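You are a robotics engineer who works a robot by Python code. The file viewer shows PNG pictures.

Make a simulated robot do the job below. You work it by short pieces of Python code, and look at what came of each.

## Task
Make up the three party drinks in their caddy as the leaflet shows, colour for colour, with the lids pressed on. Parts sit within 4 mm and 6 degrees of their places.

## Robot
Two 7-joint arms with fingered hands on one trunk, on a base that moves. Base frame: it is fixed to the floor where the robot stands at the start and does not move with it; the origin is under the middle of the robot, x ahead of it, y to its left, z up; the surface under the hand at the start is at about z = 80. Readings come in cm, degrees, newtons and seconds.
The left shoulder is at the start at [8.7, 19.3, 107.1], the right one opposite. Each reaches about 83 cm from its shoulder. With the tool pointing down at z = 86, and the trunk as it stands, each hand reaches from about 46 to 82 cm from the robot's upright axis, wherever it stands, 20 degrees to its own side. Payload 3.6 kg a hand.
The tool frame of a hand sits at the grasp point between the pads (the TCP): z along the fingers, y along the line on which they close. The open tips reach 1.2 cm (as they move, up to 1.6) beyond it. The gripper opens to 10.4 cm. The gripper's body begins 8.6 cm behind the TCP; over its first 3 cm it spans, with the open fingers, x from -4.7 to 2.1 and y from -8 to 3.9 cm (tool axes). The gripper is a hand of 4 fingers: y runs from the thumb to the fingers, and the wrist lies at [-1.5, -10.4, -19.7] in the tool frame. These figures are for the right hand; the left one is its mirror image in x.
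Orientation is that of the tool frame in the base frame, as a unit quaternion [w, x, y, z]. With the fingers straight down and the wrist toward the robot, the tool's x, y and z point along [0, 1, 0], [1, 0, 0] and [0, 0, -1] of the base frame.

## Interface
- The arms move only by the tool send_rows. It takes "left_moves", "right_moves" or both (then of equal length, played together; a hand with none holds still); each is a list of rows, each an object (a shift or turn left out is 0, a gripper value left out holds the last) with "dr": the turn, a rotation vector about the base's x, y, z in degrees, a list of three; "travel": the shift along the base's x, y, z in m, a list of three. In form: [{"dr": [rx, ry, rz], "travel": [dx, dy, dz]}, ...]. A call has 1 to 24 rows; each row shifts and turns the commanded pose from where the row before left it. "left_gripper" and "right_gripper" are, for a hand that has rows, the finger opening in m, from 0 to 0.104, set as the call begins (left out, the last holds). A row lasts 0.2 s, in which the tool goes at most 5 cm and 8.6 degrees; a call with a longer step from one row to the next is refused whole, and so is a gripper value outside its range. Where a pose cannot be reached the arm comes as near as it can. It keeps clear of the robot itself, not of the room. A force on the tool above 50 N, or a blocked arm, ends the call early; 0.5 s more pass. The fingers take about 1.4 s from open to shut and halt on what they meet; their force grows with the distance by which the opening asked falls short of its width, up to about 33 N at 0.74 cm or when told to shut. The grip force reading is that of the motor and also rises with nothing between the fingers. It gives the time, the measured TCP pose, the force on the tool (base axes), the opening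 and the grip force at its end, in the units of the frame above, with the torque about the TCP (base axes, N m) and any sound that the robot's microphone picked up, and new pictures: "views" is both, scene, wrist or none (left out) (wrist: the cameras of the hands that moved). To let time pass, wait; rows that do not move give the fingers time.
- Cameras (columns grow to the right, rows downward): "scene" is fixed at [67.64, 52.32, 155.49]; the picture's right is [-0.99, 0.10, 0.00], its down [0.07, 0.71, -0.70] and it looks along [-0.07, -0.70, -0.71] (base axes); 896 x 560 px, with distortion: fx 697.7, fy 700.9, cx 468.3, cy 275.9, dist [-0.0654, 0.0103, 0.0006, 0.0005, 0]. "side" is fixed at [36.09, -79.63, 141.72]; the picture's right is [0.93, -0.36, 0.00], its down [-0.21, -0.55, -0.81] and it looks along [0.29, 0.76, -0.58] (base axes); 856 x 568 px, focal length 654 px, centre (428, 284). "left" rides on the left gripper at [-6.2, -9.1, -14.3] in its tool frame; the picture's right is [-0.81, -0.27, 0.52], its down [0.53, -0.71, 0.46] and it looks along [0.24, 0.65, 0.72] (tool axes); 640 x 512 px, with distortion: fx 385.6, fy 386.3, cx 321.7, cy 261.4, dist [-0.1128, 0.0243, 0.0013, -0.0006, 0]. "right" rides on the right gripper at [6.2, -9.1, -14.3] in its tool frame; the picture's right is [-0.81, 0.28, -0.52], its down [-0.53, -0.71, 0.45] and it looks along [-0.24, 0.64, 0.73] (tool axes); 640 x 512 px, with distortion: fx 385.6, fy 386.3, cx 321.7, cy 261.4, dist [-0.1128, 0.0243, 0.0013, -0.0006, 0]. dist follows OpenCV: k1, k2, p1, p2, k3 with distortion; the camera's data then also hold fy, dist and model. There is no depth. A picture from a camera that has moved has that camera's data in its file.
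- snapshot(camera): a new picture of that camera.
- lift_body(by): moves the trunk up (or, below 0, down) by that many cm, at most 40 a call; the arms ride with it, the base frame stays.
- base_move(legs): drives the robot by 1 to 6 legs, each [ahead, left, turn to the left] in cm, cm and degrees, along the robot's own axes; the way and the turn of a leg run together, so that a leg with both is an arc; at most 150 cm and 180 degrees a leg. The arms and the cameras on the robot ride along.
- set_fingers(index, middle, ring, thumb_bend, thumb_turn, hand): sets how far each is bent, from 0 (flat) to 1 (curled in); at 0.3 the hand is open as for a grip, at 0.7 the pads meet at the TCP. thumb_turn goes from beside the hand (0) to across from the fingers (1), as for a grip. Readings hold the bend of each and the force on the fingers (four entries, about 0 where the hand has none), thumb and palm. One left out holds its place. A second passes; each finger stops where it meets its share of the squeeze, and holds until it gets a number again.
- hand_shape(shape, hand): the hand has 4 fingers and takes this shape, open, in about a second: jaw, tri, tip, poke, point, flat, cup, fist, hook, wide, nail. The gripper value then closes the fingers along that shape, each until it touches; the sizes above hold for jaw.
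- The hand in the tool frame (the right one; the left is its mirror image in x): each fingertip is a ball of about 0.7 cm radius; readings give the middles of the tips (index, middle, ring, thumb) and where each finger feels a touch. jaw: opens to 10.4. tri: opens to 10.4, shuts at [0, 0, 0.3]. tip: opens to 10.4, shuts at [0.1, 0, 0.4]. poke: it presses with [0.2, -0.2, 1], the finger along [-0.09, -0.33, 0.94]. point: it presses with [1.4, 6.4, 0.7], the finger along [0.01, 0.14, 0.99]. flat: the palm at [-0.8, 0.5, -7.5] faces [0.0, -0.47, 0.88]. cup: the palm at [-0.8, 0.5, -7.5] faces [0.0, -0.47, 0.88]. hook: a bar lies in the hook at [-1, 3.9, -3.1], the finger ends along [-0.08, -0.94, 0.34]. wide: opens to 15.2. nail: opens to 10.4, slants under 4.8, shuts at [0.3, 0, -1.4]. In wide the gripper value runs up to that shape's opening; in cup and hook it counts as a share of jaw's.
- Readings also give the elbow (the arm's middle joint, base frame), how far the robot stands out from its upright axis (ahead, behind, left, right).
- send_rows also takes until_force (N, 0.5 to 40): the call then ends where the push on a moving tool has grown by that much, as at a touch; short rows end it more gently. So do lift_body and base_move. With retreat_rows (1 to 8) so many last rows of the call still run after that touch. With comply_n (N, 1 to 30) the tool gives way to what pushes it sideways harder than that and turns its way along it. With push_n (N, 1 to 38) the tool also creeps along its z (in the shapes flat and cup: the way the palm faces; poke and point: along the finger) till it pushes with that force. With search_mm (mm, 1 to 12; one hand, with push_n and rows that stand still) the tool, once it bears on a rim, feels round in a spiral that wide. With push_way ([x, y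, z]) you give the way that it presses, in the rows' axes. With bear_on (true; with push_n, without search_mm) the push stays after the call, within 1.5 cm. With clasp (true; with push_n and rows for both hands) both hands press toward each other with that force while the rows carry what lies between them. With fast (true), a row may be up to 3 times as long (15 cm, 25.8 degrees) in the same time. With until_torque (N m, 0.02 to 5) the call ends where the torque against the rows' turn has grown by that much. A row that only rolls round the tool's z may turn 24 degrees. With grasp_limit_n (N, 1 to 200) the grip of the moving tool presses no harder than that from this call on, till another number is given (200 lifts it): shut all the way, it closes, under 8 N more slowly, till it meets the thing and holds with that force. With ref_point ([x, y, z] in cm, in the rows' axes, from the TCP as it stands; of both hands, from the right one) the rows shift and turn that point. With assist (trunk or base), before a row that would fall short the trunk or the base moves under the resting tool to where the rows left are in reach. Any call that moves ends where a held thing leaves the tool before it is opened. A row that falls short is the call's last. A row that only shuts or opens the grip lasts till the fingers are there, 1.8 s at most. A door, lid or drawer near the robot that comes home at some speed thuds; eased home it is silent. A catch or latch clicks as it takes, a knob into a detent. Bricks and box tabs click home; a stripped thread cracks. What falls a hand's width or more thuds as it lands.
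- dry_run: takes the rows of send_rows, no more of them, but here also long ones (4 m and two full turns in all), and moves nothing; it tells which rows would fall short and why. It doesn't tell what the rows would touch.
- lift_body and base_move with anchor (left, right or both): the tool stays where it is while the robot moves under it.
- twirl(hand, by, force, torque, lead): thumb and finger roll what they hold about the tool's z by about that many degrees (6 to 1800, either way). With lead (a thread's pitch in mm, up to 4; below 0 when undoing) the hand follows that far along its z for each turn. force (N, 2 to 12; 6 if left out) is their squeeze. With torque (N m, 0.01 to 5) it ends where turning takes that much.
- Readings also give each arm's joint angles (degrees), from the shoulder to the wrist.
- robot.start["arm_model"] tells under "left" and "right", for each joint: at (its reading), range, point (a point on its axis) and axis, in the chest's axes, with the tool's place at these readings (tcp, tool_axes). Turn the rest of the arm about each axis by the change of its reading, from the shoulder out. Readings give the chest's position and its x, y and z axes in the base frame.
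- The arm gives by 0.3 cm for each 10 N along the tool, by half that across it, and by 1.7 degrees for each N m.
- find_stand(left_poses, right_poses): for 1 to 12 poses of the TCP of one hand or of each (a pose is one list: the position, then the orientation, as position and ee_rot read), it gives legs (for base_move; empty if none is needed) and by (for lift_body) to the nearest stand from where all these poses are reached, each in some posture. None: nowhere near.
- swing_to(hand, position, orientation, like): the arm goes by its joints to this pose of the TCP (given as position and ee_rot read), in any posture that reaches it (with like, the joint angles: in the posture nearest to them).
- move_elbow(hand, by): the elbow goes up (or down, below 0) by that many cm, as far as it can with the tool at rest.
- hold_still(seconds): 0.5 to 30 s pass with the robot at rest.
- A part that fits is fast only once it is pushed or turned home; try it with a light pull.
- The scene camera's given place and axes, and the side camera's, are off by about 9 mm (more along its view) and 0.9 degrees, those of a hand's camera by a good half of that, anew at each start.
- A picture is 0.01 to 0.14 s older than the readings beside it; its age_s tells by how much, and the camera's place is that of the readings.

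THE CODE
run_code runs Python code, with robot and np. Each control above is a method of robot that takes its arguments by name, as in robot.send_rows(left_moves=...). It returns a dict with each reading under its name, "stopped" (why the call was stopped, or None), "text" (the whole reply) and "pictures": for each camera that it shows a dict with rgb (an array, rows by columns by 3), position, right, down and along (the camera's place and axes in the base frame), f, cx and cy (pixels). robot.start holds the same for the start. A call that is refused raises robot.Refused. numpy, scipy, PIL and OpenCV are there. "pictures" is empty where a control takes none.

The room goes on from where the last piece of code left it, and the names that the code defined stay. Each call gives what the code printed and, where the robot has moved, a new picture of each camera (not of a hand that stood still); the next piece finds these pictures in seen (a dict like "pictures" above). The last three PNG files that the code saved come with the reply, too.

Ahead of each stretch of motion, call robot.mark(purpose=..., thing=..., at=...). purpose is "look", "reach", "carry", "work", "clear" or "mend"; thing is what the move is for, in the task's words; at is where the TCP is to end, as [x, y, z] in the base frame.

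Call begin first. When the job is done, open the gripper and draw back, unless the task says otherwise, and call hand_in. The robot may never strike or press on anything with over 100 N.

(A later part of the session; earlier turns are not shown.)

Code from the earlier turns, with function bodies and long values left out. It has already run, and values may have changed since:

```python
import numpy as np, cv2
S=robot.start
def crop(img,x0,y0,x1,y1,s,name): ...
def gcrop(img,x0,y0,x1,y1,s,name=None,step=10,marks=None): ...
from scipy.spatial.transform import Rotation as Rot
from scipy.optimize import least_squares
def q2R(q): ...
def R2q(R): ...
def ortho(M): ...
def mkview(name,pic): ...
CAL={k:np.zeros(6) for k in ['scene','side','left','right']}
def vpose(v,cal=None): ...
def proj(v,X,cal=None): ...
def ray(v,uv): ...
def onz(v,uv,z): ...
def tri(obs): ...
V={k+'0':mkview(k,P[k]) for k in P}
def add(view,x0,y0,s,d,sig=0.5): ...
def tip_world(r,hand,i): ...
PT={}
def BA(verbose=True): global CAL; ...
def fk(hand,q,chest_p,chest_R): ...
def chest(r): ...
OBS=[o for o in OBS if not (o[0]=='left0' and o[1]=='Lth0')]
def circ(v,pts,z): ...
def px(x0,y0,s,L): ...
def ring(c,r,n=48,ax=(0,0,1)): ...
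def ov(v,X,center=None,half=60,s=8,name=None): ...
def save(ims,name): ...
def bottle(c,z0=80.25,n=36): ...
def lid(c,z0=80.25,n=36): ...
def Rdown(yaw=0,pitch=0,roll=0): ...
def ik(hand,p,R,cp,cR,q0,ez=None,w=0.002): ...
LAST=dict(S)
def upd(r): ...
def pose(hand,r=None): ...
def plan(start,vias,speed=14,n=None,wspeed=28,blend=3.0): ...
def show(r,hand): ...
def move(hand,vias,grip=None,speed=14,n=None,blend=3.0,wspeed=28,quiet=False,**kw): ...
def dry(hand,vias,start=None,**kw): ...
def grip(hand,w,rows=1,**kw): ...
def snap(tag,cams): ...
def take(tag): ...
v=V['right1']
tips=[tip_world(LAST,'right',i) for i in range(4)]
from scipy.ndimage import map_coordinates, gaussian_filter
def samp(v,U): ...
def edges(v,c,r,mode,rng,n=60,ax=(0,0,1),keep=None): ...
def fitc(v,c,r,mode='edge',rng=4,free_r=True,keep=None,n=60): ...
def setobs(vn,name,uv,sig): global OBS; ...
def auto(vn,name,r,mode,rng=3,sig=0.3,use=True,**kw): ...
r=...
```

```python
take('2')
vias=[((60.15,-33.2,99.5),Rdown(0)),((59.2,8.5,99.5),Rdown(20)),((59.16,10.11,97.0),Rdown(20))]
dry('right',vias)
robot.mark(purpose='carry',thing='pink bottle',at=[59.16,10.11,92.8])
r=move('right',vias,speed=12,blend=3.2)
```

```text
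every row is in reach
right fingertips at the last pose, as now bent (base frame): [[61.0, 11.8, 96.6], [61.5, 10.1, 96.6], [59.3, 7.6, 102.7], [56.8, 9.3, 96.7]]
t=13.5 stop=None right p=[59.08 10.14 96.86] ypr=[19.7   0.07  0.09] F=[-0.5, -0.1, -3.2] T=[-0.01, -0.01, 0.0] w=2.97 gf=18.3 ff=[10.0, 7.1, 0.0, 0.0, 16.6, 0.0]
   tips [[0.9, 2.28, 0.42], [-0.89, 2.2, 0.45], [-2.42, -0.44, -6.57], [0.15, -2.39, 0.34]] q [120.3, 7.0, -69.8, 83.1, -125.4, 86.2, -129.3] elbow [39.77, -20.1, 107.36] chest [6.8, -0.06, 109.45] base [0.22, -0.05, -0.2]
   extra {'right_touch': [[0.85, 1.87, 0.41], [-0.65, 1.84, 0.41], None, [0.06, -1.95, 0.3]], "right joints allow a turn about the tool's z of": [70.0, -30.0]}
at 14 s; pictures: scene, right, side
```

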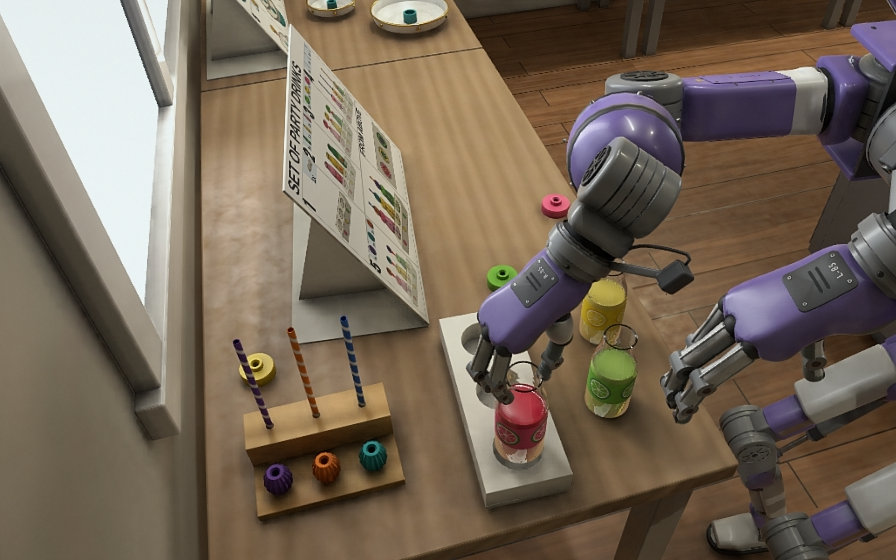

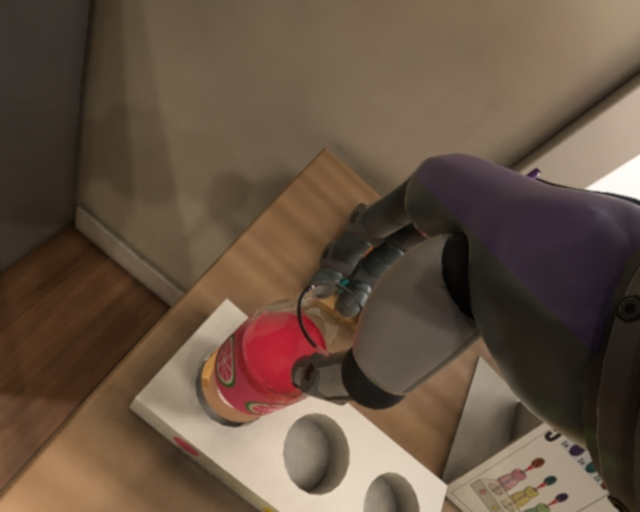

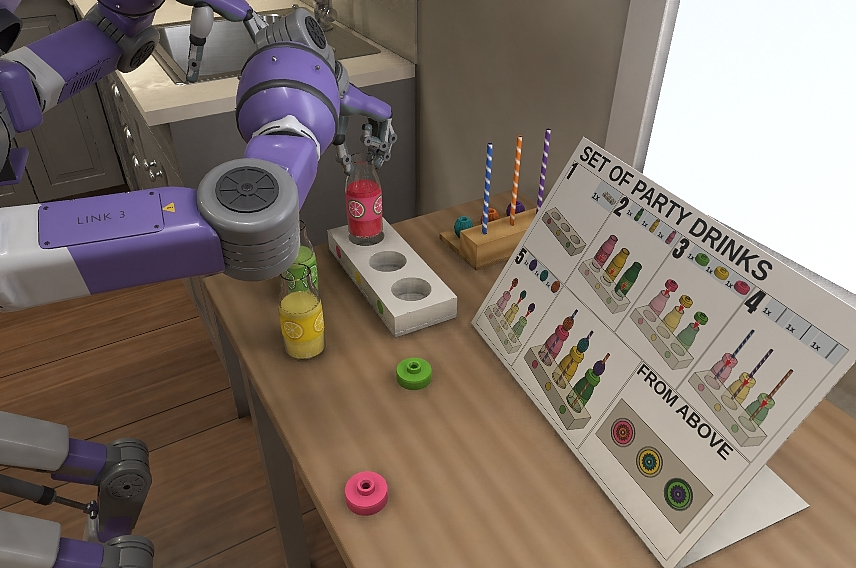

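```python
take('3')
p,R=pose('right')
def bot2(c,z0,n=60): return np.vstack([ring([c[0],c[1],z0+h],r,n) for h,r in[(0,2.7),(12.75,1.83)]])
X=np.vstack([bot2(p,p[2]-11.92),ring(PT['hP'],2.93,30)])
save([ov(V['scene3'],X,half=60,s=6),ov(V['side3'],X,half=52,s=7)],'a.png')
X=np.vstack([X,ring(PT['hY'],2.93),[PT['c01'],PT['c11'],PT['c10']]])
gcrop(V['right3']['rgb'],120,270,460,512,4,'b.png',marks=proj(V['right3'],X));
auto('right3','hY',2.93,'up',use=True);auto('right3','hG',2.93,'up',use=True);
```

```text
right3 hY d [ 0.18 -0.11] r 2.954 n 60 med 0.19
right3 hG d [ 0.19 -0.18] r 2.963 n 29 med 0.18
at 14 s; pictures: a.png, b.png
```

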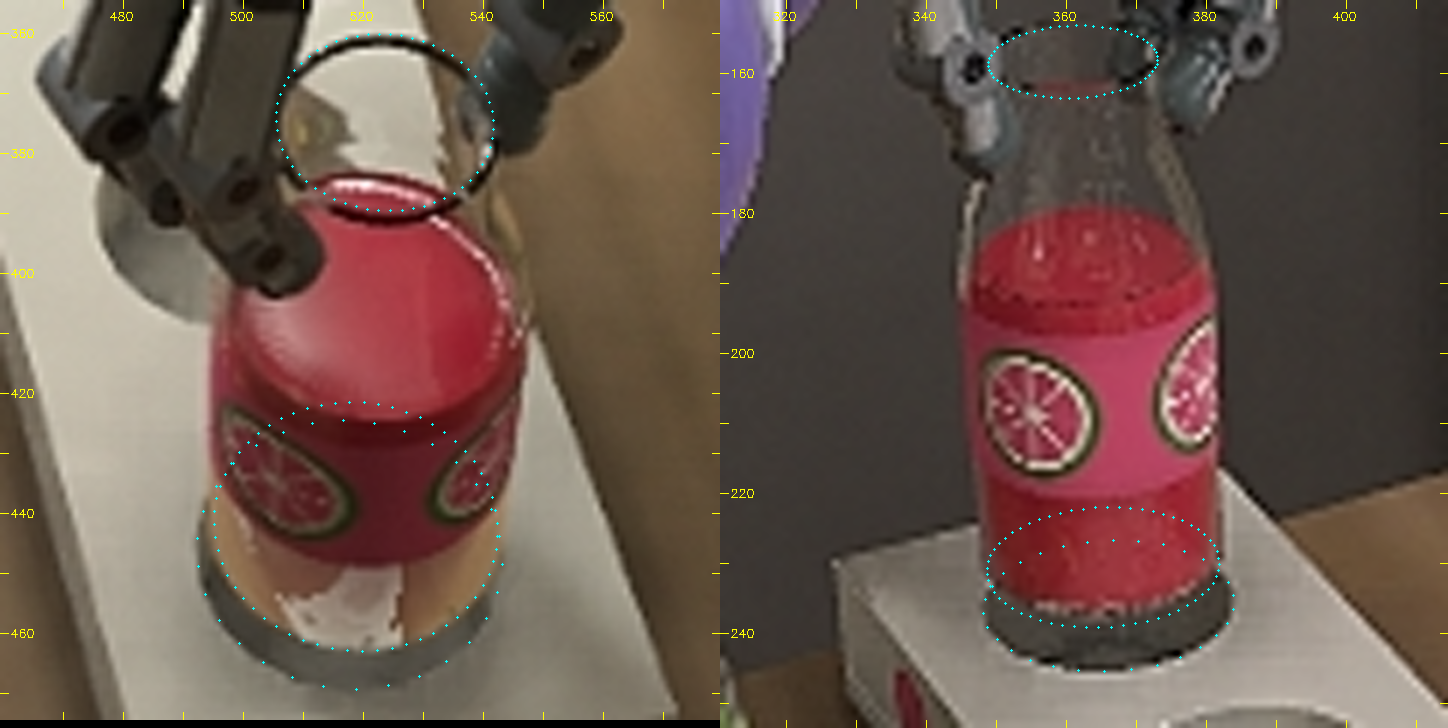

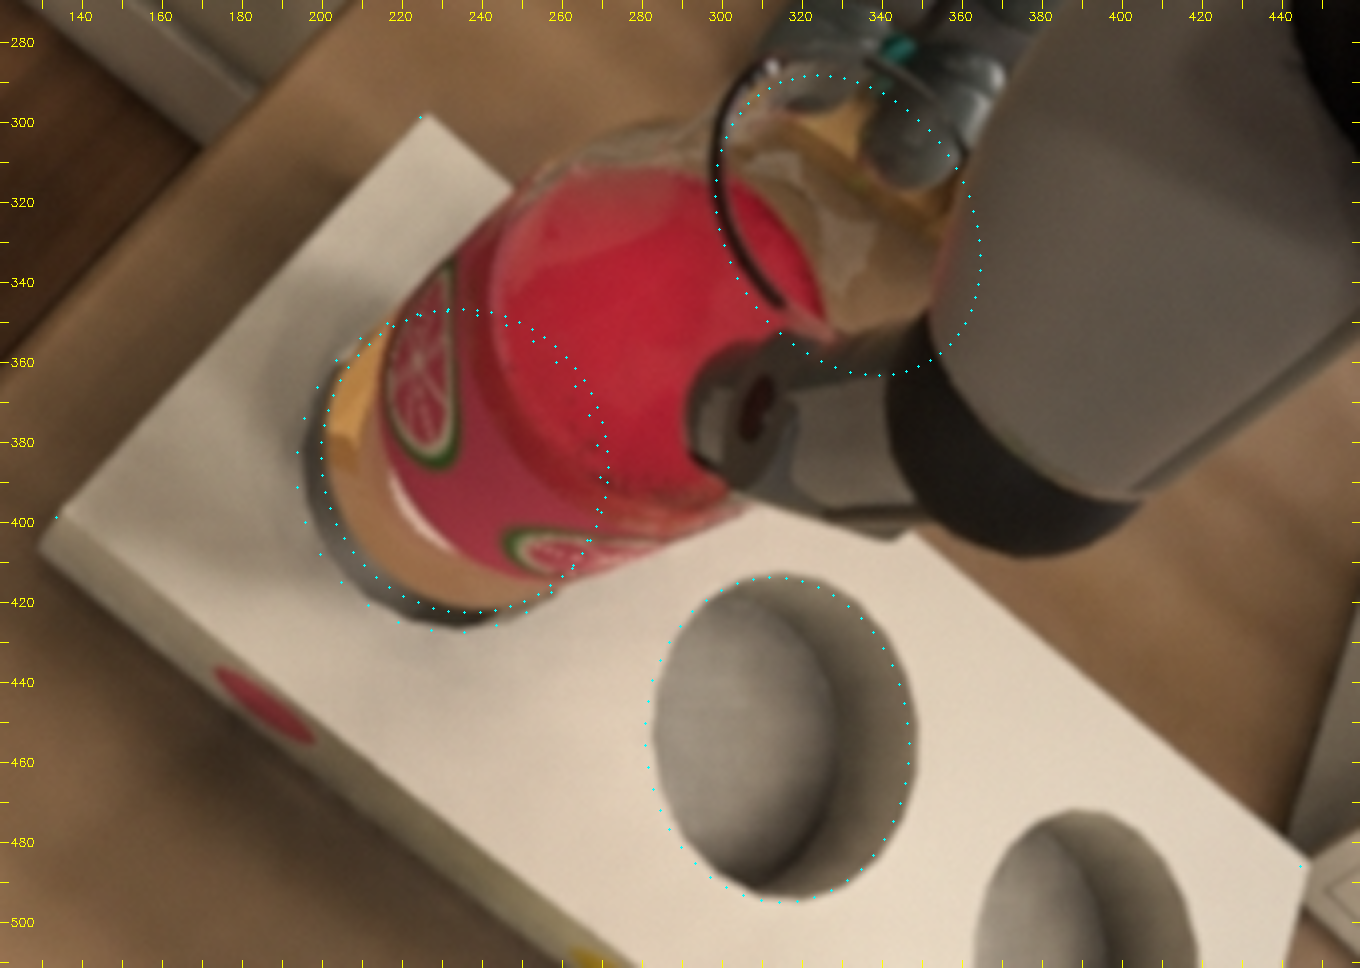

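```python
add('right3',120,270,4,dict(c11=(428,113),c01=(62,511),c10=(1310,860)),0.6)
BA(False); print(CAL,PT['hP'],PT['hY'],PT['hG'],PT['rimY'],PT['rimG'])
r=move('right',[((59.2,10.06,94.0),Rdown(19.8)),((59.2,10.06,92.3),Rdown(19.8))],speed=3,until_force=4)
```

```text
rms 0.6926925558467568 big: [('scene0', 'Rix0', [0.9, 1.4]), ('scene0', 'Lrg0', [1.2, -1.3]), ('side0', 'bO', [-0.9, 0.9]), ('side0', 'Rth0', [-1.2, 0.6]), ('right0', 'Rth0', [3.1, -4.9])]
{'scene': array([-0.58, -0.02,  0.74, -0.08, -0.56,  0.74]), 'side': array([ 0.06,  0.73,  1.41, -0.05, -0.12, -0.51]), 'left': array([-0.36,  0.2 ,  1.86,  0.17,  0.16,  0.37]), 'right': array([-0.11,  0.19, -0.74, -0.1 ,  0.05,  0.31])} [59.29 10.16 84.  ] [60.34  2.01 84.01] [61.37 -6.14 84.01] [44.77 -9.   92.79] [46.52  2.56 92.81]
t=16.3 stop=stopped in row 10 (right hand): the force on the tool changed by as much as was asked; the commanded pose now lies on the row's line, as far along as the tool got right p=[59.33 10.03 93.04] ypr=[19.7   0.07  0.09] F=[-0.8, -0.2, -2.0] T=[-0.02, 0.01, 0.0] w=2.95 gf=17.9 ff=[9.7, 7.2, 0.1, 0.0, 16.4, 0.0]
   tips [[0.9, 2.28, 0.42], [-0.92, 2.13, 0.41], [-2.42, -0.44, -6.57], [0.07, -2.36, 0.24]] q [116.7, 8.0, -72.6, 84.3, -128.2, 82.8, -128.0] elbow [39.58, -20.99, 105.17] chest [6.78, -0.06, 109.45] base [0.22, -0.05, -0.2]
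   extra {'right_touch': [[0.82, 1.77, 0.36], [-0.5, 1.8, 0.43], None, [-0.03, -1.92, 0.33]], "right joints allow a turn about the tool's z of": [60.0, -30.0], 'stopped in row 10 (right hand)': "the force on the tool changed by as much as was asked; the commanded pose now lies on the row's line, as far along as the tool got"}
at 16 s; pictures: scene, right, side
```

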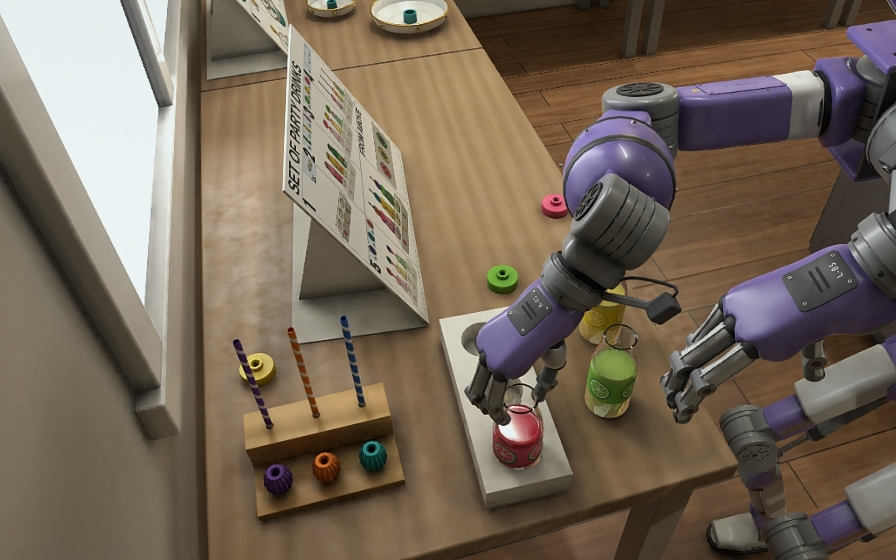

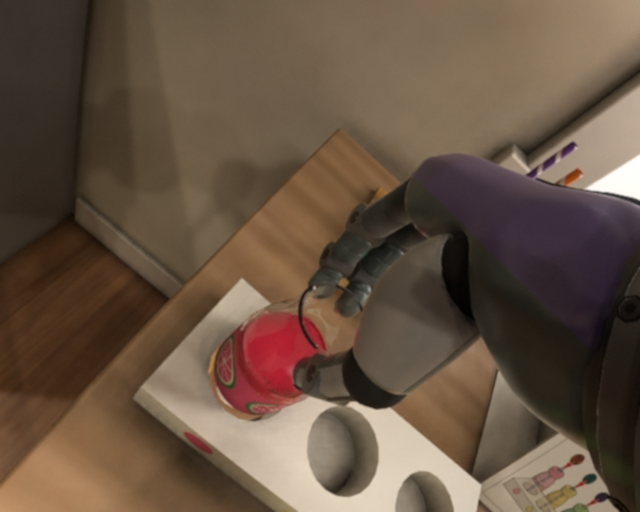

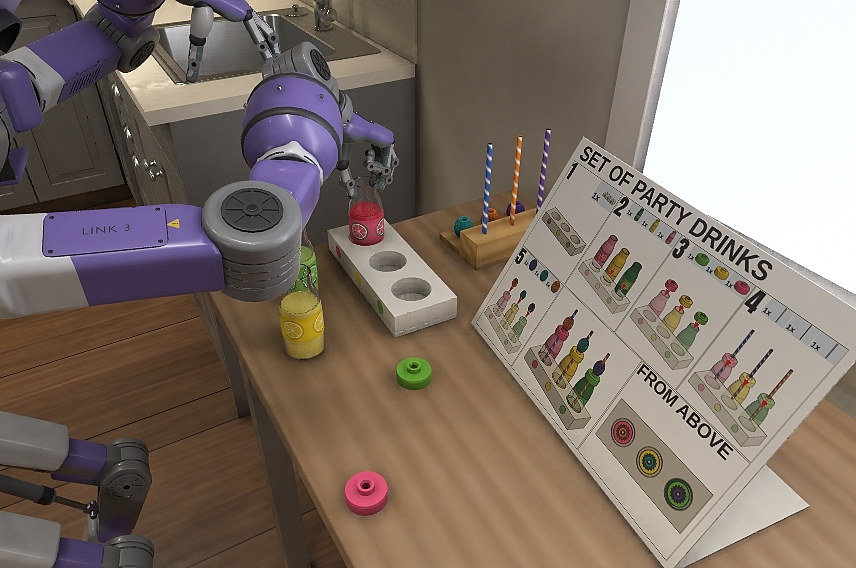

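```python
take('4')
robot.mark(purpose='clear',thing='pink bottle',at=[59.3,10.0,97.5])
r=grip('right',6.2)
p,R=pose('right')
vias=[((p[0],p[1],98.5),Rdown(20)),((44.77,-9.0,98.5),Rdown(20)),((44.77,-9.0,95.2),Rdown(20))]
dry('right',vias+[((44.77,-9.0,92),Rdown(20))])
robot.mark(purpose='reach',thing='yellow bottle',at=[44.77,-9.0,92.0])
r=move('right',vias,speed=14,blend=2.5)
```

```text
t=17.7 stop=None right p=[59.33 10.03 93.04] ypr=[19.79  0.07  0.09] F=[0.2, 0.6, 0.7] T=[-0.02, 0.02, -0.03] w=6.25 gf=0.0 ff=[0.0, 0.0, 0.0, 0.0, 0.0, 0.0]
   tips [[0.97, 3.87, 0.4], [-0.87, 3.82, 0.34], [-2.49, -0.71, -5.57], [-0.01, -3.88, 0.31]] q [116.7, 8.1, -72.6, 84.3, -128.2, 82.8, -127.9] elbow [39.58, -20.99, 105.17] chest [6.78, -0.06, 109.45] base [0.22, -0.05, -0.2]
   extra {'left_mean force': [-0.06, 0.14, 0.23], 'right_mean force': [-0.11, 0.07, -0.16], "right joints allow a turn about the tool's z of": [60.0, -30.0]}
every row is in reach
right fingertips at the last pose, as now bent (base frame): [[47.9, -6.8, 91.5], [48.5, -8.5, 91.5], [44.8, -11.6, 97.5], [41.0, -10.3, 91.6]]
t=21.0 stop=None right p=[44.8  -8.94 94.78] ypr=[19.79  0.07  0.09] F=[0.1, -0.7, 0.9] T=[0.02, -0.02, 0.01] w=6.29 gf=0.1 ff=[0.0, 0.0, 0.1, 0.0, 0.1, 0.1]
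   tips [[0.8, 3.82, 0.39], [-0.87, 3.82, 0.34], [-2.49, -0.71, -5.57], [-0.01, -3.88, 0.31]] q [111.0, 47.3, -59.4, 135.4, -115.0, 94.0, -119.9] elbow [31.16, -40.46, 104.03] chest [6.92, -0.09, 108.74] base [0.22, -0.05, -0.2]
   extra {"right joints allow a turn about the tool's z of": [310.0, -40.0]}
at 21 s; pictures: scene, right, side
```

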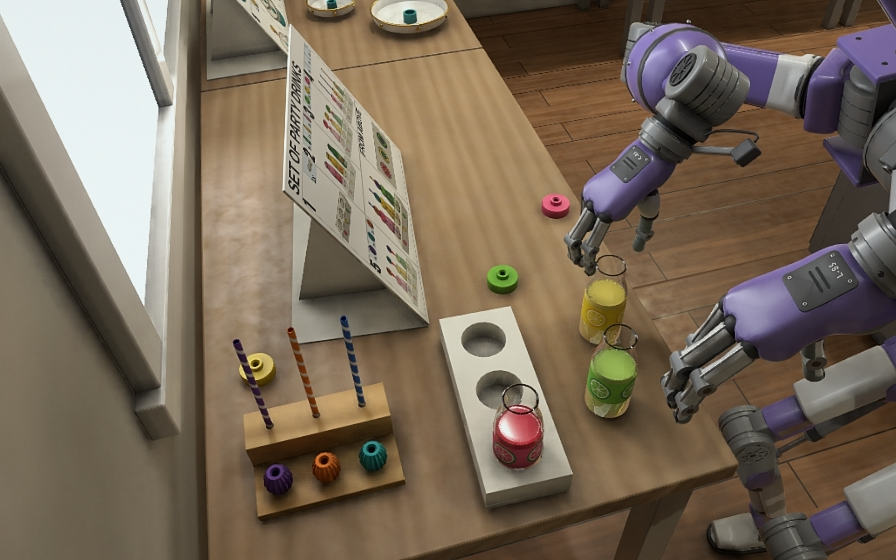

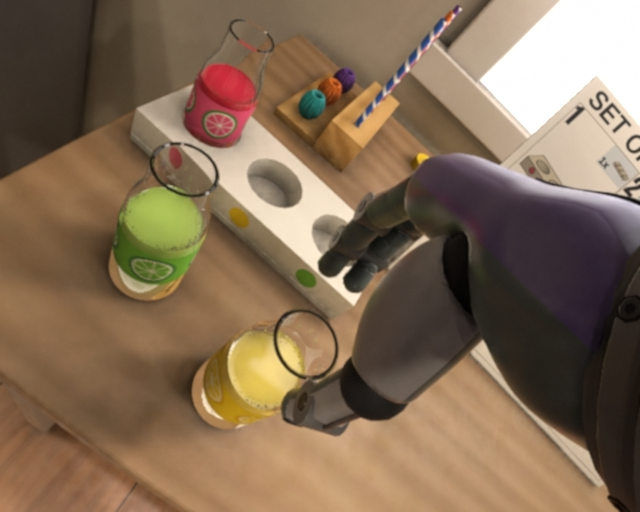

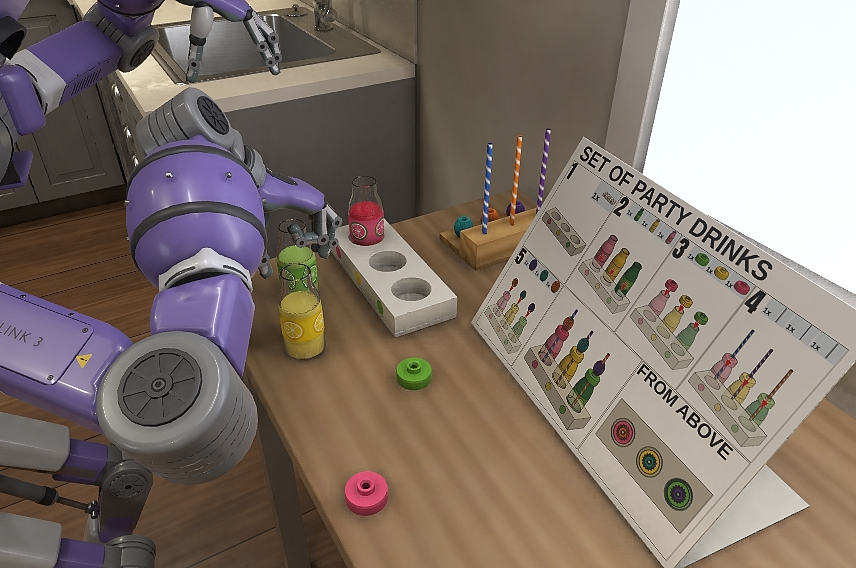

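```python
take('5')
auto('right5','rimY',1.82,'ridge',rng=6);auto('right5','rimG',1.82,'ridge',rng=5);auto('right5','hY',2.93,'up',rng=3)
PT['rP']=np.array([59.33,10.05,93.8])
for vn in('right5','scene5','side5'): auto(vn,'rP',1.82,'ridge',rng=3.5)
BA(False); print(CAL); print({k:PT[k] for k in['rP','hP','hY','hG','rimY','rimG']})
gcrop(V['right5']['rgb'],260,0,480,180,6,'a.png',marks=proj(V['right5'],np.array([PT[k] for k in['bT','bO','bP','sBt','sOt','sPt','sBb','rk00','rk01','rk10','pl0','si_t','si_b']])));
```

```text
right5 rimY d [-0.11 -0.03] r 1.824 n 58 med 0.18
right5 rimG d [-0.07 -0.04] r 1.832 n 49 med 0.15
right5 hY d [-0.06 -0.01] r 2.917 n 60 med 0.2
right5 rP d [0.12 0.3 ] r 1.827 n 41 med 0.18
scene5 rP d [0.08 0.25] r 1.807 n 56 med 0.19
side5 rP d [0.13 0.32] r 1.808 n 47 med 0.16
rms 0.6256364965744463 big: [('scene0', 'Rth0', [0.8, 1.2]), ('scene0', 'Rix0', [1.4, 1.5]), ('scene0', 'Lrg0', [1.9, -1.1]), ('side0', 'bO', [-0.9, 0.9]), ('side0', 'Rth0', [-1.5, 0.3]), ('right0', 'Rth0', [1.5, -4.3])]
{'scene': array([-0.62, -0.07,  0.73, -0.09, -0.59,  0.78]), 'side': array([ 0.13,  0.85,  1.31, -0.01, -0.1 , -0.55]), 'left': array([-0.36,  0.13,  1.89,  0.2 ,  0.16,  0.39]), 'right': array([-0.02,  0.17, -0.69, -0.11,  0.05,  0.33])}
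{'rP': array([59.51, 10.28, 93.83]), 'hP': array([59.39, 10.12, 83.98]), 'hY': array([60.44,  1.96, 83.97]), 'hG': array([61.46, -6.2 , 83.98]), 'rimY': array([44.83, -9.08, 92.72]), 'rimG': array([46.59,  2.5 , 92.76])}
at 21 s; pictures: a.png
```

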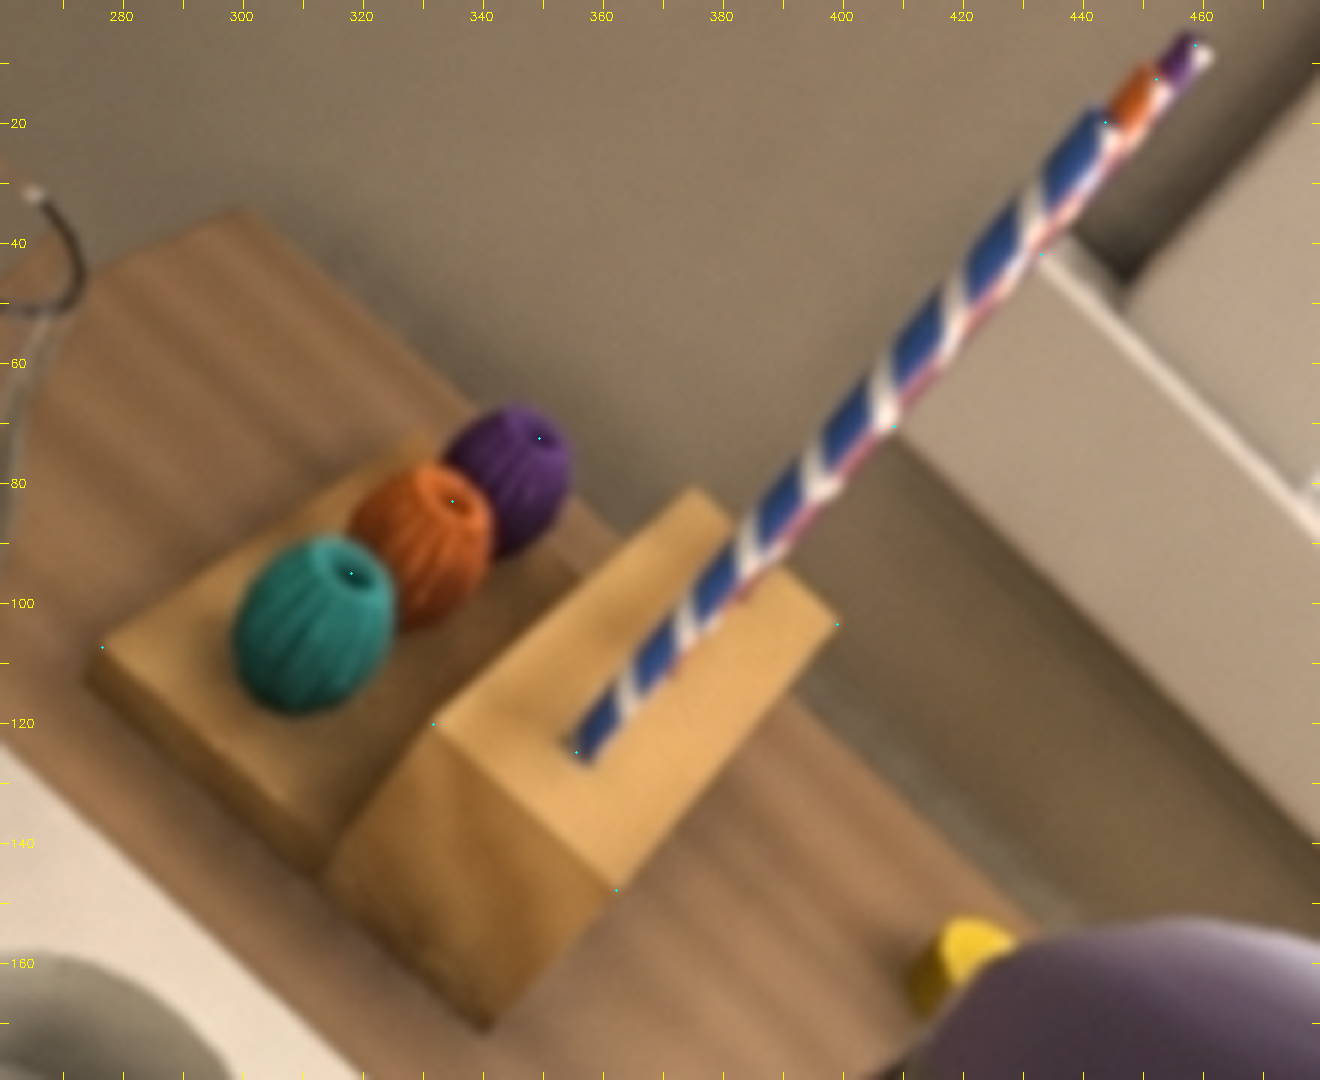

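```python
r=move('right',[((44.8,-9.07,92.0),Rdown(19.8))],speed=6)
r=grip('right',0,rows=2,grasp_limit_n=18)
assert 2.7<r['right_grip_width']<3.6
robot.mark(purpose='carry',thing='yellow bottle',at=[60.4,1.96,93.0])
r=move('right',[((44.8,-9.07,99),Rdown(20)),((59.8,1.5,99),Rdown(20)),((60.4,1.96,97.0),Rdown(20))],speed=11,blend=2.5)
```

```text
t=22.3 stop=None right p=[44.67 -9.11 92.32] ypr=[19.79  0.07  0.09] F=[0.1, -0.7, 0.1] T=[-0.01, 0.01, -0.03] w=6.29 gf=0.1 ff=[0.1, 0.1, 0.1, 0.0, 0.0, 0.0]
   tips [[0.8, 3.82, 0.39], [-0.87, 3.82, 0.34], [-2.49, -0.71, -5.57], [-0.01, -3.88, 0.31]] q [107.4, 48.5, -61.5, 136.5, -119.3, 91.5, -120.0] elbow [30.46, -40.81, 102.55] chest [6.92, -0.09, 108.74] base [0.22, -0.05, -0.2]
   extra {"right joints allow a turn about the tool's z of": [310.0, -40.0]}
t=24.2 stop=None right p=[44.69 -9.11 92.31] ypr=[19.79  0.07  0.09] F=[0.7, 0.8, 0.0] T=[0.07, -0.05, -0.01] w=3.06 gf=12.1 ff=[6.2, 6.2, 0.0, 0.0, 12.0, 0.1]
   tips [[0.88, 2.1, 0.36], [-0.88, 2.0, 0.37], [-2.54, -0.64, -6.03], [-0.03, -2.48, 0.33]] q [107.4, 48.5, -61.5, 136.5, -119.4, 91.5, -120.0] elbow [30.46, -40.81, 102.55] chest [6.93, -0.09, 108.74] base [0.22, -0.05, -0.2]
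   extra {'left_mean force': [-0.08, -0.02, 0.07], 'right_mean force': [0.2, 0.25, 0.16], 'right_touch': [[0.72, 1.73, 0.36], [-0.69, 1.73, 0.38], None, [-0.01, -2.01, 0.2]], "right joints allow a turn about the tool's z of": [310.0, -40.0]}
t=27.6 stop=None right p=[60.57  2.12 96.91] ypr=[20.2  -0.25  0.04] F=[-0.3, 0.0, -2.6] T=[-0.04, 0.01, 0.02] w=2.74 gf=17.6 ff=[9.2, 9.2, 0.1, 0.1, 16.7, 0.0]
   tips [[0.88, 2.1, 0.36], [-0.92, 2.02, 0.45], [-2.52, -0.39, -6.62], [0.11, -2.53, 0.33]] q [119.2, 19.4, -66.9, 90.5, -122.1, 85.6, -135.3] elbow [38.79, -26.76, 106.33] chest [6.95, -0.09, 108.73] base [0.22, -0.05, -0.2]
   extra {'right_touch': [[0.68, 1.71, 0.47], [-0.65, 1.57, 0.36], None, [0.11, -2.0, 0.27]], "right joints allow a turn about the tool's z of": [100.0, -30.0]}
at 28 s; pictures: scene, right, side
```

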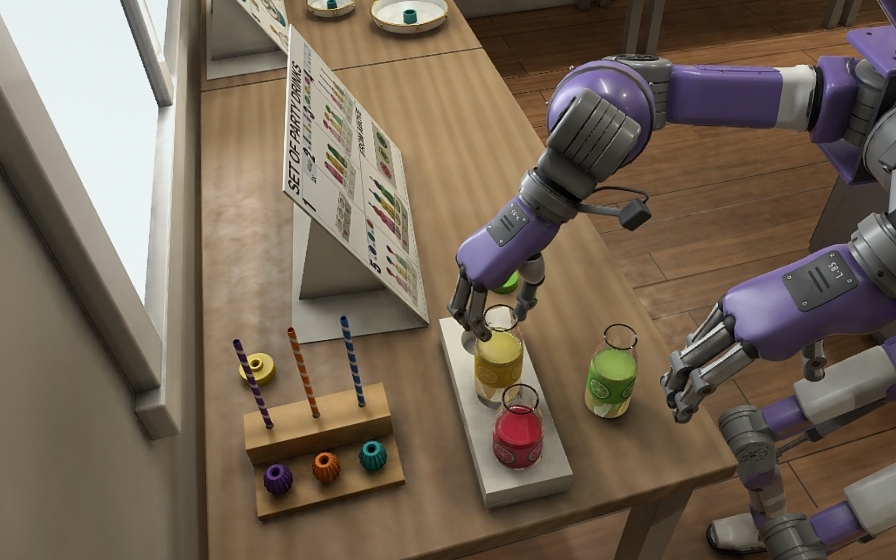

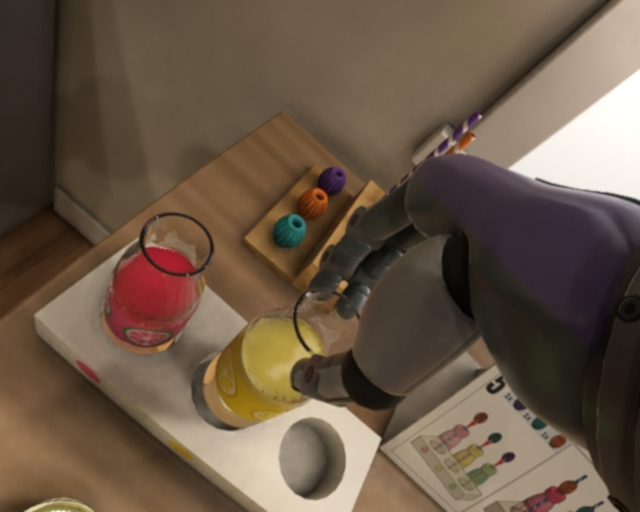

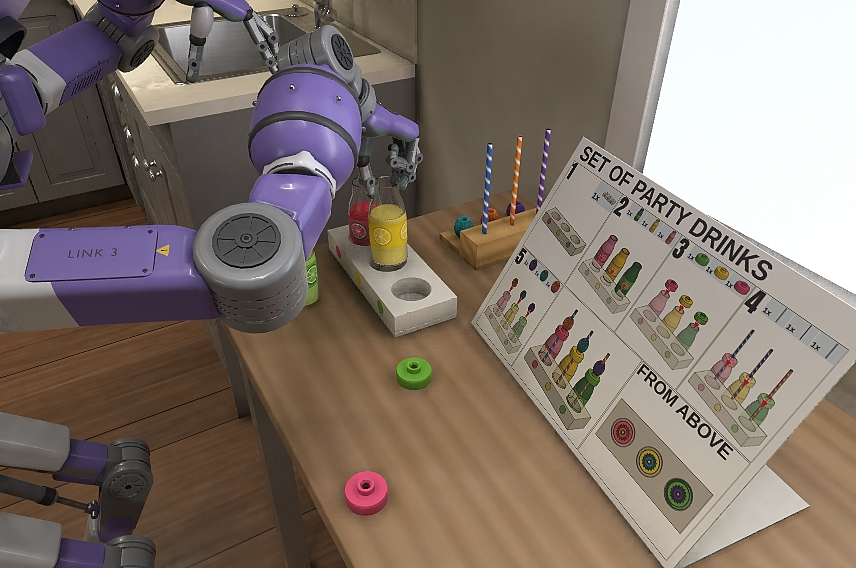

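```python
take('6')
def chk(tag,h):
    p,R=pose('right')
    X=np.vstack([bot2(p,p[2]-11.95),ring(PT[h],2.93,30)])
    save([ov(V['scene'+tag],X,half=60,s=5),ov(V['side'+tag],X,half=55,s=5),ov(V['right'+tag],X,center=(250,380),half=75,s=4)],'a.png')
chk('6','hY')
```

```text
at 28 s; pictures: a.png
```

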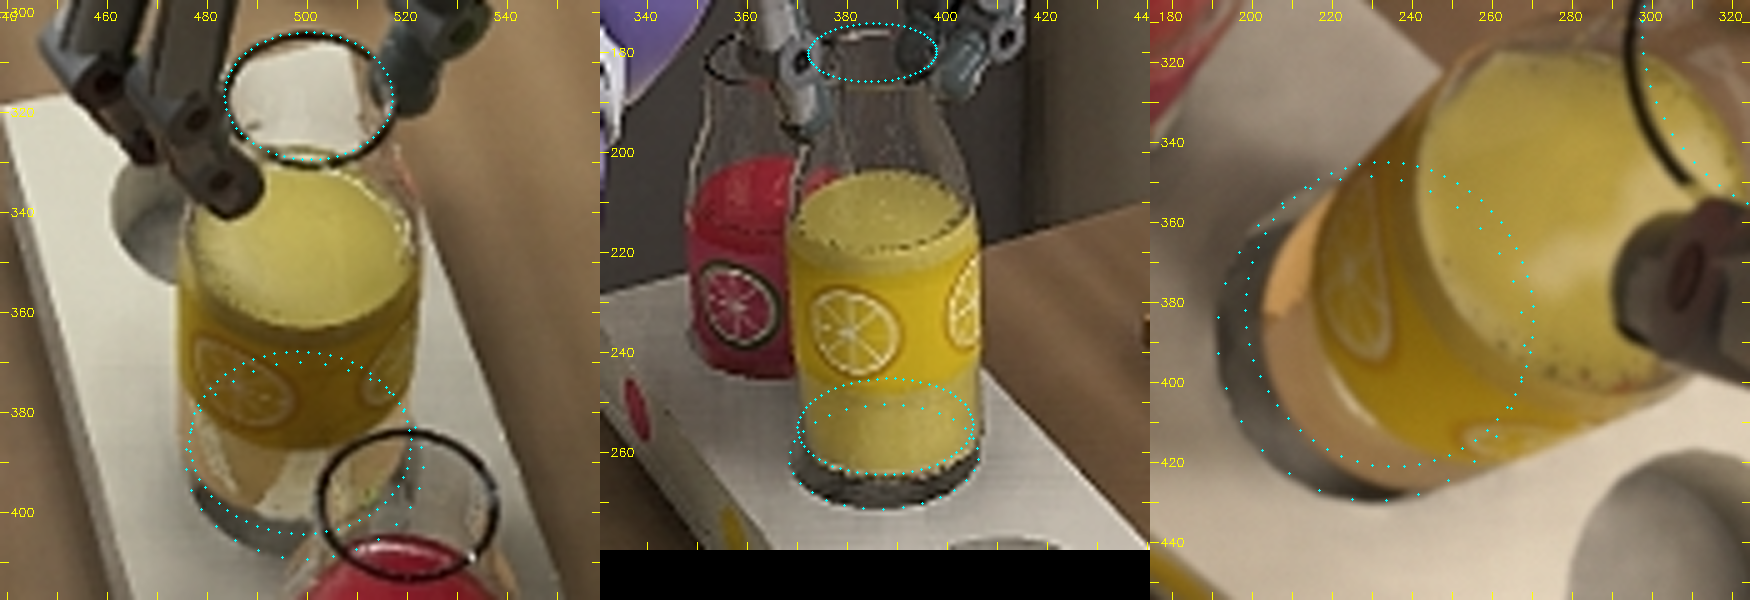

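```python
CMD={'right':(np.array([60.48,1.94,97.11]),Rdown(20.1)),'left':pose('left',S)}
def move(hand,vias,grip=None,speed=14,n=None,blend=3.0,wspeed=28,quiet=False,pre=0,post=0,**kw):
    rows,Pp,RR=plan(CMD[hand],vias,speed,n,wspeed,blend)
    rows=[{} for _ in range(pre)]+rows+[{} for _ in range(post)]
    a={hand+'_moves':rows}
    if grip is not None: a[hand+'_gripper']=grip/100
    r=upd(robot.send_rows(**a,**kw))
    CMD[hand]=(Pp[-1].copy(),RR[-1].copy())
    if r['stopped'] or 'push_n' in kw or 'comply_n' in kw: CMD[hand]=(pose(hand)[0],RR[-1].copy())
    if not quiet: show(r,hand); print('   cmd',CMD[hand][0])
    return r
def dry(hand,vias,**kw):
    rows,_,_=plan(CMD[hand],vias,**kw); print(robot.dry_run(**{hand+'_moves':rows})['text'])
def rv(x,y,z=0): return Rot.from_rotvec(np.radians([x,y,z])).as_matrix()
Rt=rv(1.8,0.7)@Rdown(20.1)
r=move('right',[((60.42,1.92,96.6),Rt),((60.42,1.92,92.6),Rt)],speed=3,blend=0.3,until_force=4)
```

```text
t=30.1 stop=stopped in row 10 (right hand): the force on the tool changed by as much as was asked; the commanded pose now lies on the row's line, as far along as the tool got right p=[60.42  1.9  93.36] ypr=[20.2  -0.41  1.82] F=[-0.5, -0.1, -1.4] T=[-0.02, -0.01, 0.0] w=2.76 gf=17.5 ff=[9.3, 9.5, 0.1, 0.0, 17.0, 0.0]
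   tips [[0.88, 2.1, 0.36], [-0.92, 2.02, 0.45], [-2.52, -0.39, -6.62], [-0.08, -2.53, 0.35]] q [115.0, 21.4, -68.0, 92.8, -124.0, 81.8, -133.7] elbow [38.2, -28.17, 103.93] chest [6.93, -0.09, 108.73] base [0.22, -0.05, -0.2]
   extra {'right_touch': [[0.74, 1.72, 0.42], [-0.71, 1.61, 0.35], None, [-0.09, -2.01, 0.25]], "right joints allow a turn about the tool's z of": [110.0, -30.0], 'stopped in row 10 (right hand)': "the force on the tool changed by as much as was asked; the commanded pose now lies on the row's line, as far along as the tool got"}
   cmd [60.42  1.9  93.36]
at 30 s; pictures: scene, right, side
```

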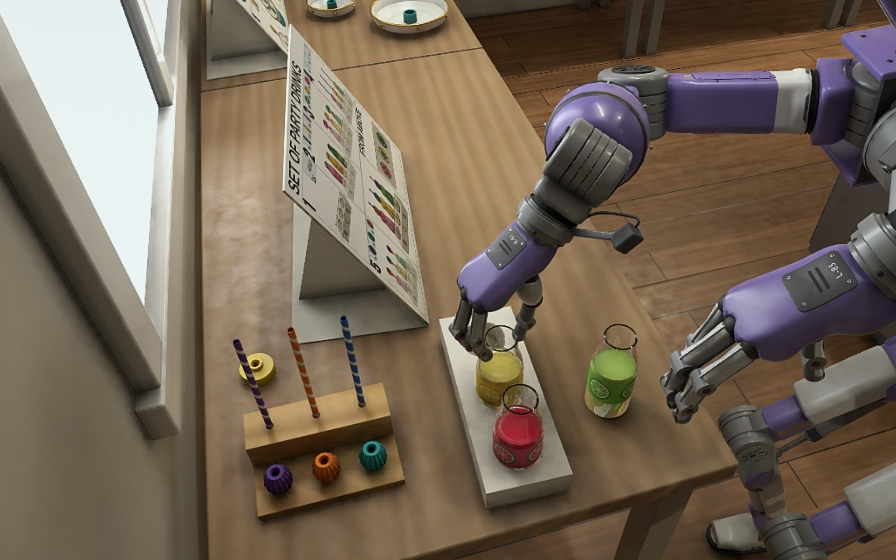

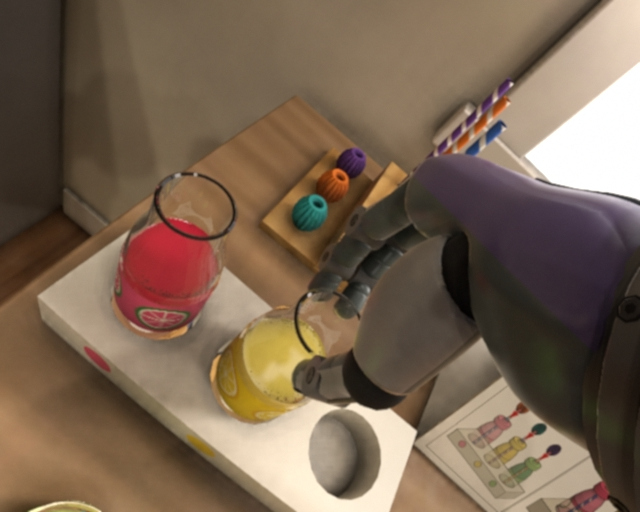

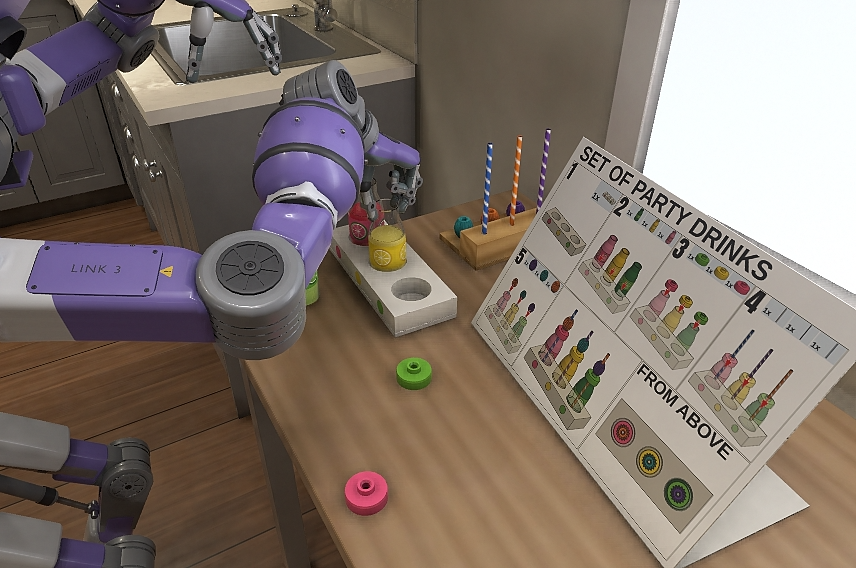

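```python
take('7')
robot.mark(purpose='clear',thing='yellow bottle',at=[60.4,1.9,98])
r=grip('right',6.2)
p=CMD['right'][0]; g=PT['rimG']
robot.mark(purpose='reach',thing='green bottle',at=[46.6,2.5,91.9])
vias=[((p[0],p[1],98.5),Rdown(20)),((g[0],g[1],98.5),Rdown(20)),((g[0],g[1],91.85),Rdown(20))]
dry('right',vias)
r=move('right',vias,speed=11,blend=2.5,post=1)
```

```text
t=31.8 stop=None right p=[60.31  2.05 93.42] ypr=[20.2  -0.41  1.82] F=[0.4, -0.5, -0.6] T=[0.02, -0.03, -0.01] w=6.35 gf=0.1 ff=[0.0, 0.0, 0.0, 0.0, 0.1, 0.0]
   tips [[0.96, 3.79, 0.36], [-0.85, 3.85, 0.41], [-2.53, -0.65, -5.53], [-0.07, -3.85, 0.3]] q [115.0, 21.2, -68.1, 92.7, -124.1, 81.7, -133.7] elbow [38.08, -27.91, 103.88] chest [6.92, -0.09, 108.74] base [0.22, -0.05, -0.2]
   extra {'left_mean force': [0.12, -0.09, -0.35], 'right_mean force': [0.0, -0.07, -0.02], "right joints allow a turn about the tool's z of": [110.0, -30.0]}
every row is in reach
right fingertips at the last pose, as now bent (base frame): [[49.8, 4.7, 91.4], [50.4, 3.1, 91.4], [46.7, 0.0, 97.4], [42.9, 1.2, 91.5]]
t=34.9 stop=None right p=[46.61  2.51 91.86] ypr=[20.36 -0.29 -0.22] F=[-0.4, 0.1, -0.2] T=[0.04, 0.02, 0.03] w=6.38 gf=0.1 ff=[0.1, 0.0, 0.0, 0.0, 0.0, 0.0]
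   tips [[0.96, 3.79, 0.36], [-0.85, 3.85, 0.41], [-2.53, -0.65, -5.53], [-0.07, -3.85, 0.3]] q [113.9, 25.2, -71.1, 123.8, -126.1, 96.1, -110.7] elbow [37.64, -30.22, 102.87] chest [6.95, 0.05, 108.42] base [0.22, -0.05, -0.2]
   extra {"right joints allow a turn about the tool's z of": [310.0, -50.0]}
   cmd [46.59  2.5  91.85]
at 35 s; pictures: scene, right, side
```

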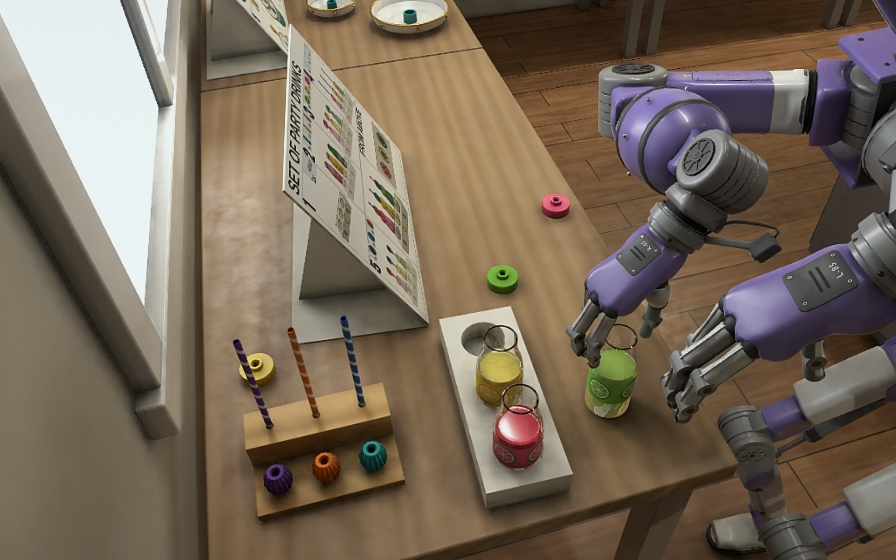

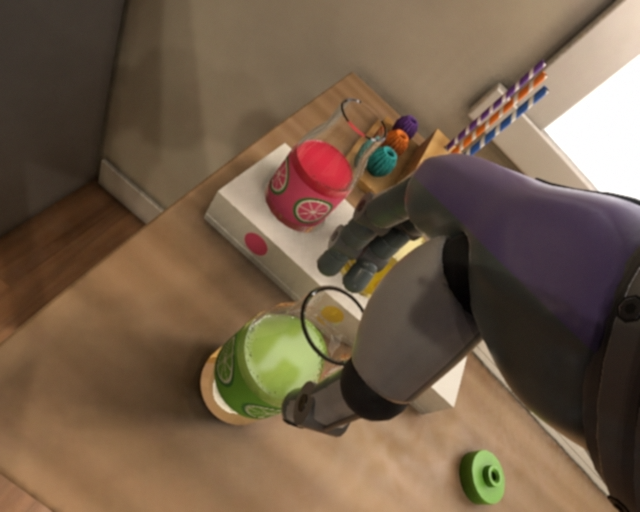

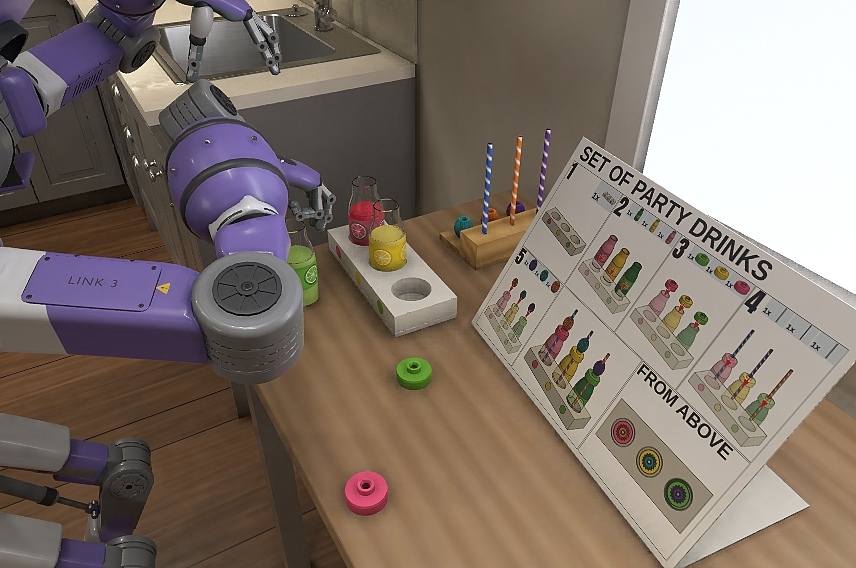

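```python
take('8')
r=grip('right',0,rows=2,grasp_limit_n=18)
assert 2.7<r['right_grip_width']<3.6
robot.mark(purpose='carry',thing='green bottle',at=[61.45,-6.2,92.9])
r=move('right',[((46.6,2.5,98.7),Rdown(20)),((52.5,-5.5,98.7),Rdown(18)),((60.8,-6.2,98.7),Rdown(15)),((61.45,-6.2,97.0),Rdown(15))],speed=11,blend=2.5,post=1)
snap('9',['scene','side','right']); chk('9','hG')
```

```text
t=36.8 stop=None right p=[46.57  2.54 91.86] ypr=[20.36 -0.29 -0.22] F=[-0.3, 0.0, 0.1] T=[-0.01, -0.02, 0.02] w=3.05 gf=13.0 ff=[6.8, 6.6, 0.0, 0.0, 12.8, 0.0]
   tips [[0.96, 1.97, 0.51], [-0.94, 2.12, 0.38], [-2.51, -0.74, -5.87], [-0.01, -2.62, 0.27]] q [113.9, 25.2, -71.1, 123.9, -126.1, 96.1, -110.7] elbow [37.64, -30.22, 102.87] chest [6.94, 0.05, 108.42] base [0.22, -0.05, -0.2]
   extra {'left_mean force': [-0.09, 0.05, 0.11], 'right_mean force': [-0.08, 0.36, 0.19], 'right_touch': [[0.72, 1.59, 0.41], [-0.79, 1.61, 0.36], None, [-0.09, -2.14, 0.31]], "right joints allow a turn about the tool's z of": [310.0, -50.0]}
t=40.2 stop=None right p=[61.41 -6.28 96.86] ypr=[15.21 -0.3  -0.2 ] F=[0.8, -0.6, -2.6] T=[0.0, -0.01, 0.01] w=2.84 gf=17.9 ff=[8.8, 9.5, 0.0, 0.0, 17.6, 0.0]
   tips [[0.96, 1.97, 0.51], [-0.94, 2.12, 0.38], [-2.53, -0.53, -6.53], [-0.01, -2.62, 0.27]] q [118.5, 30.3, -64.7, 95.2, -120.2, 86.2, -136.8] elbow [37.02, -32.84, 105.63] chest [7.01, 0.0, 108.2] base [0.22, -0.05, -0.2]
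   extra {'right_touch': [[0.83, 1.61, 0.48], [-0.78, 1.61, 0.49], None, [-0.08, -2.19, 0.3]], "right joints allow a turn about the tool's z of": [120.0, -30.0]}
   cmd [61.45 -6.2  97.  ]
at 40 s; pictures: scene, right, side, a.png
```

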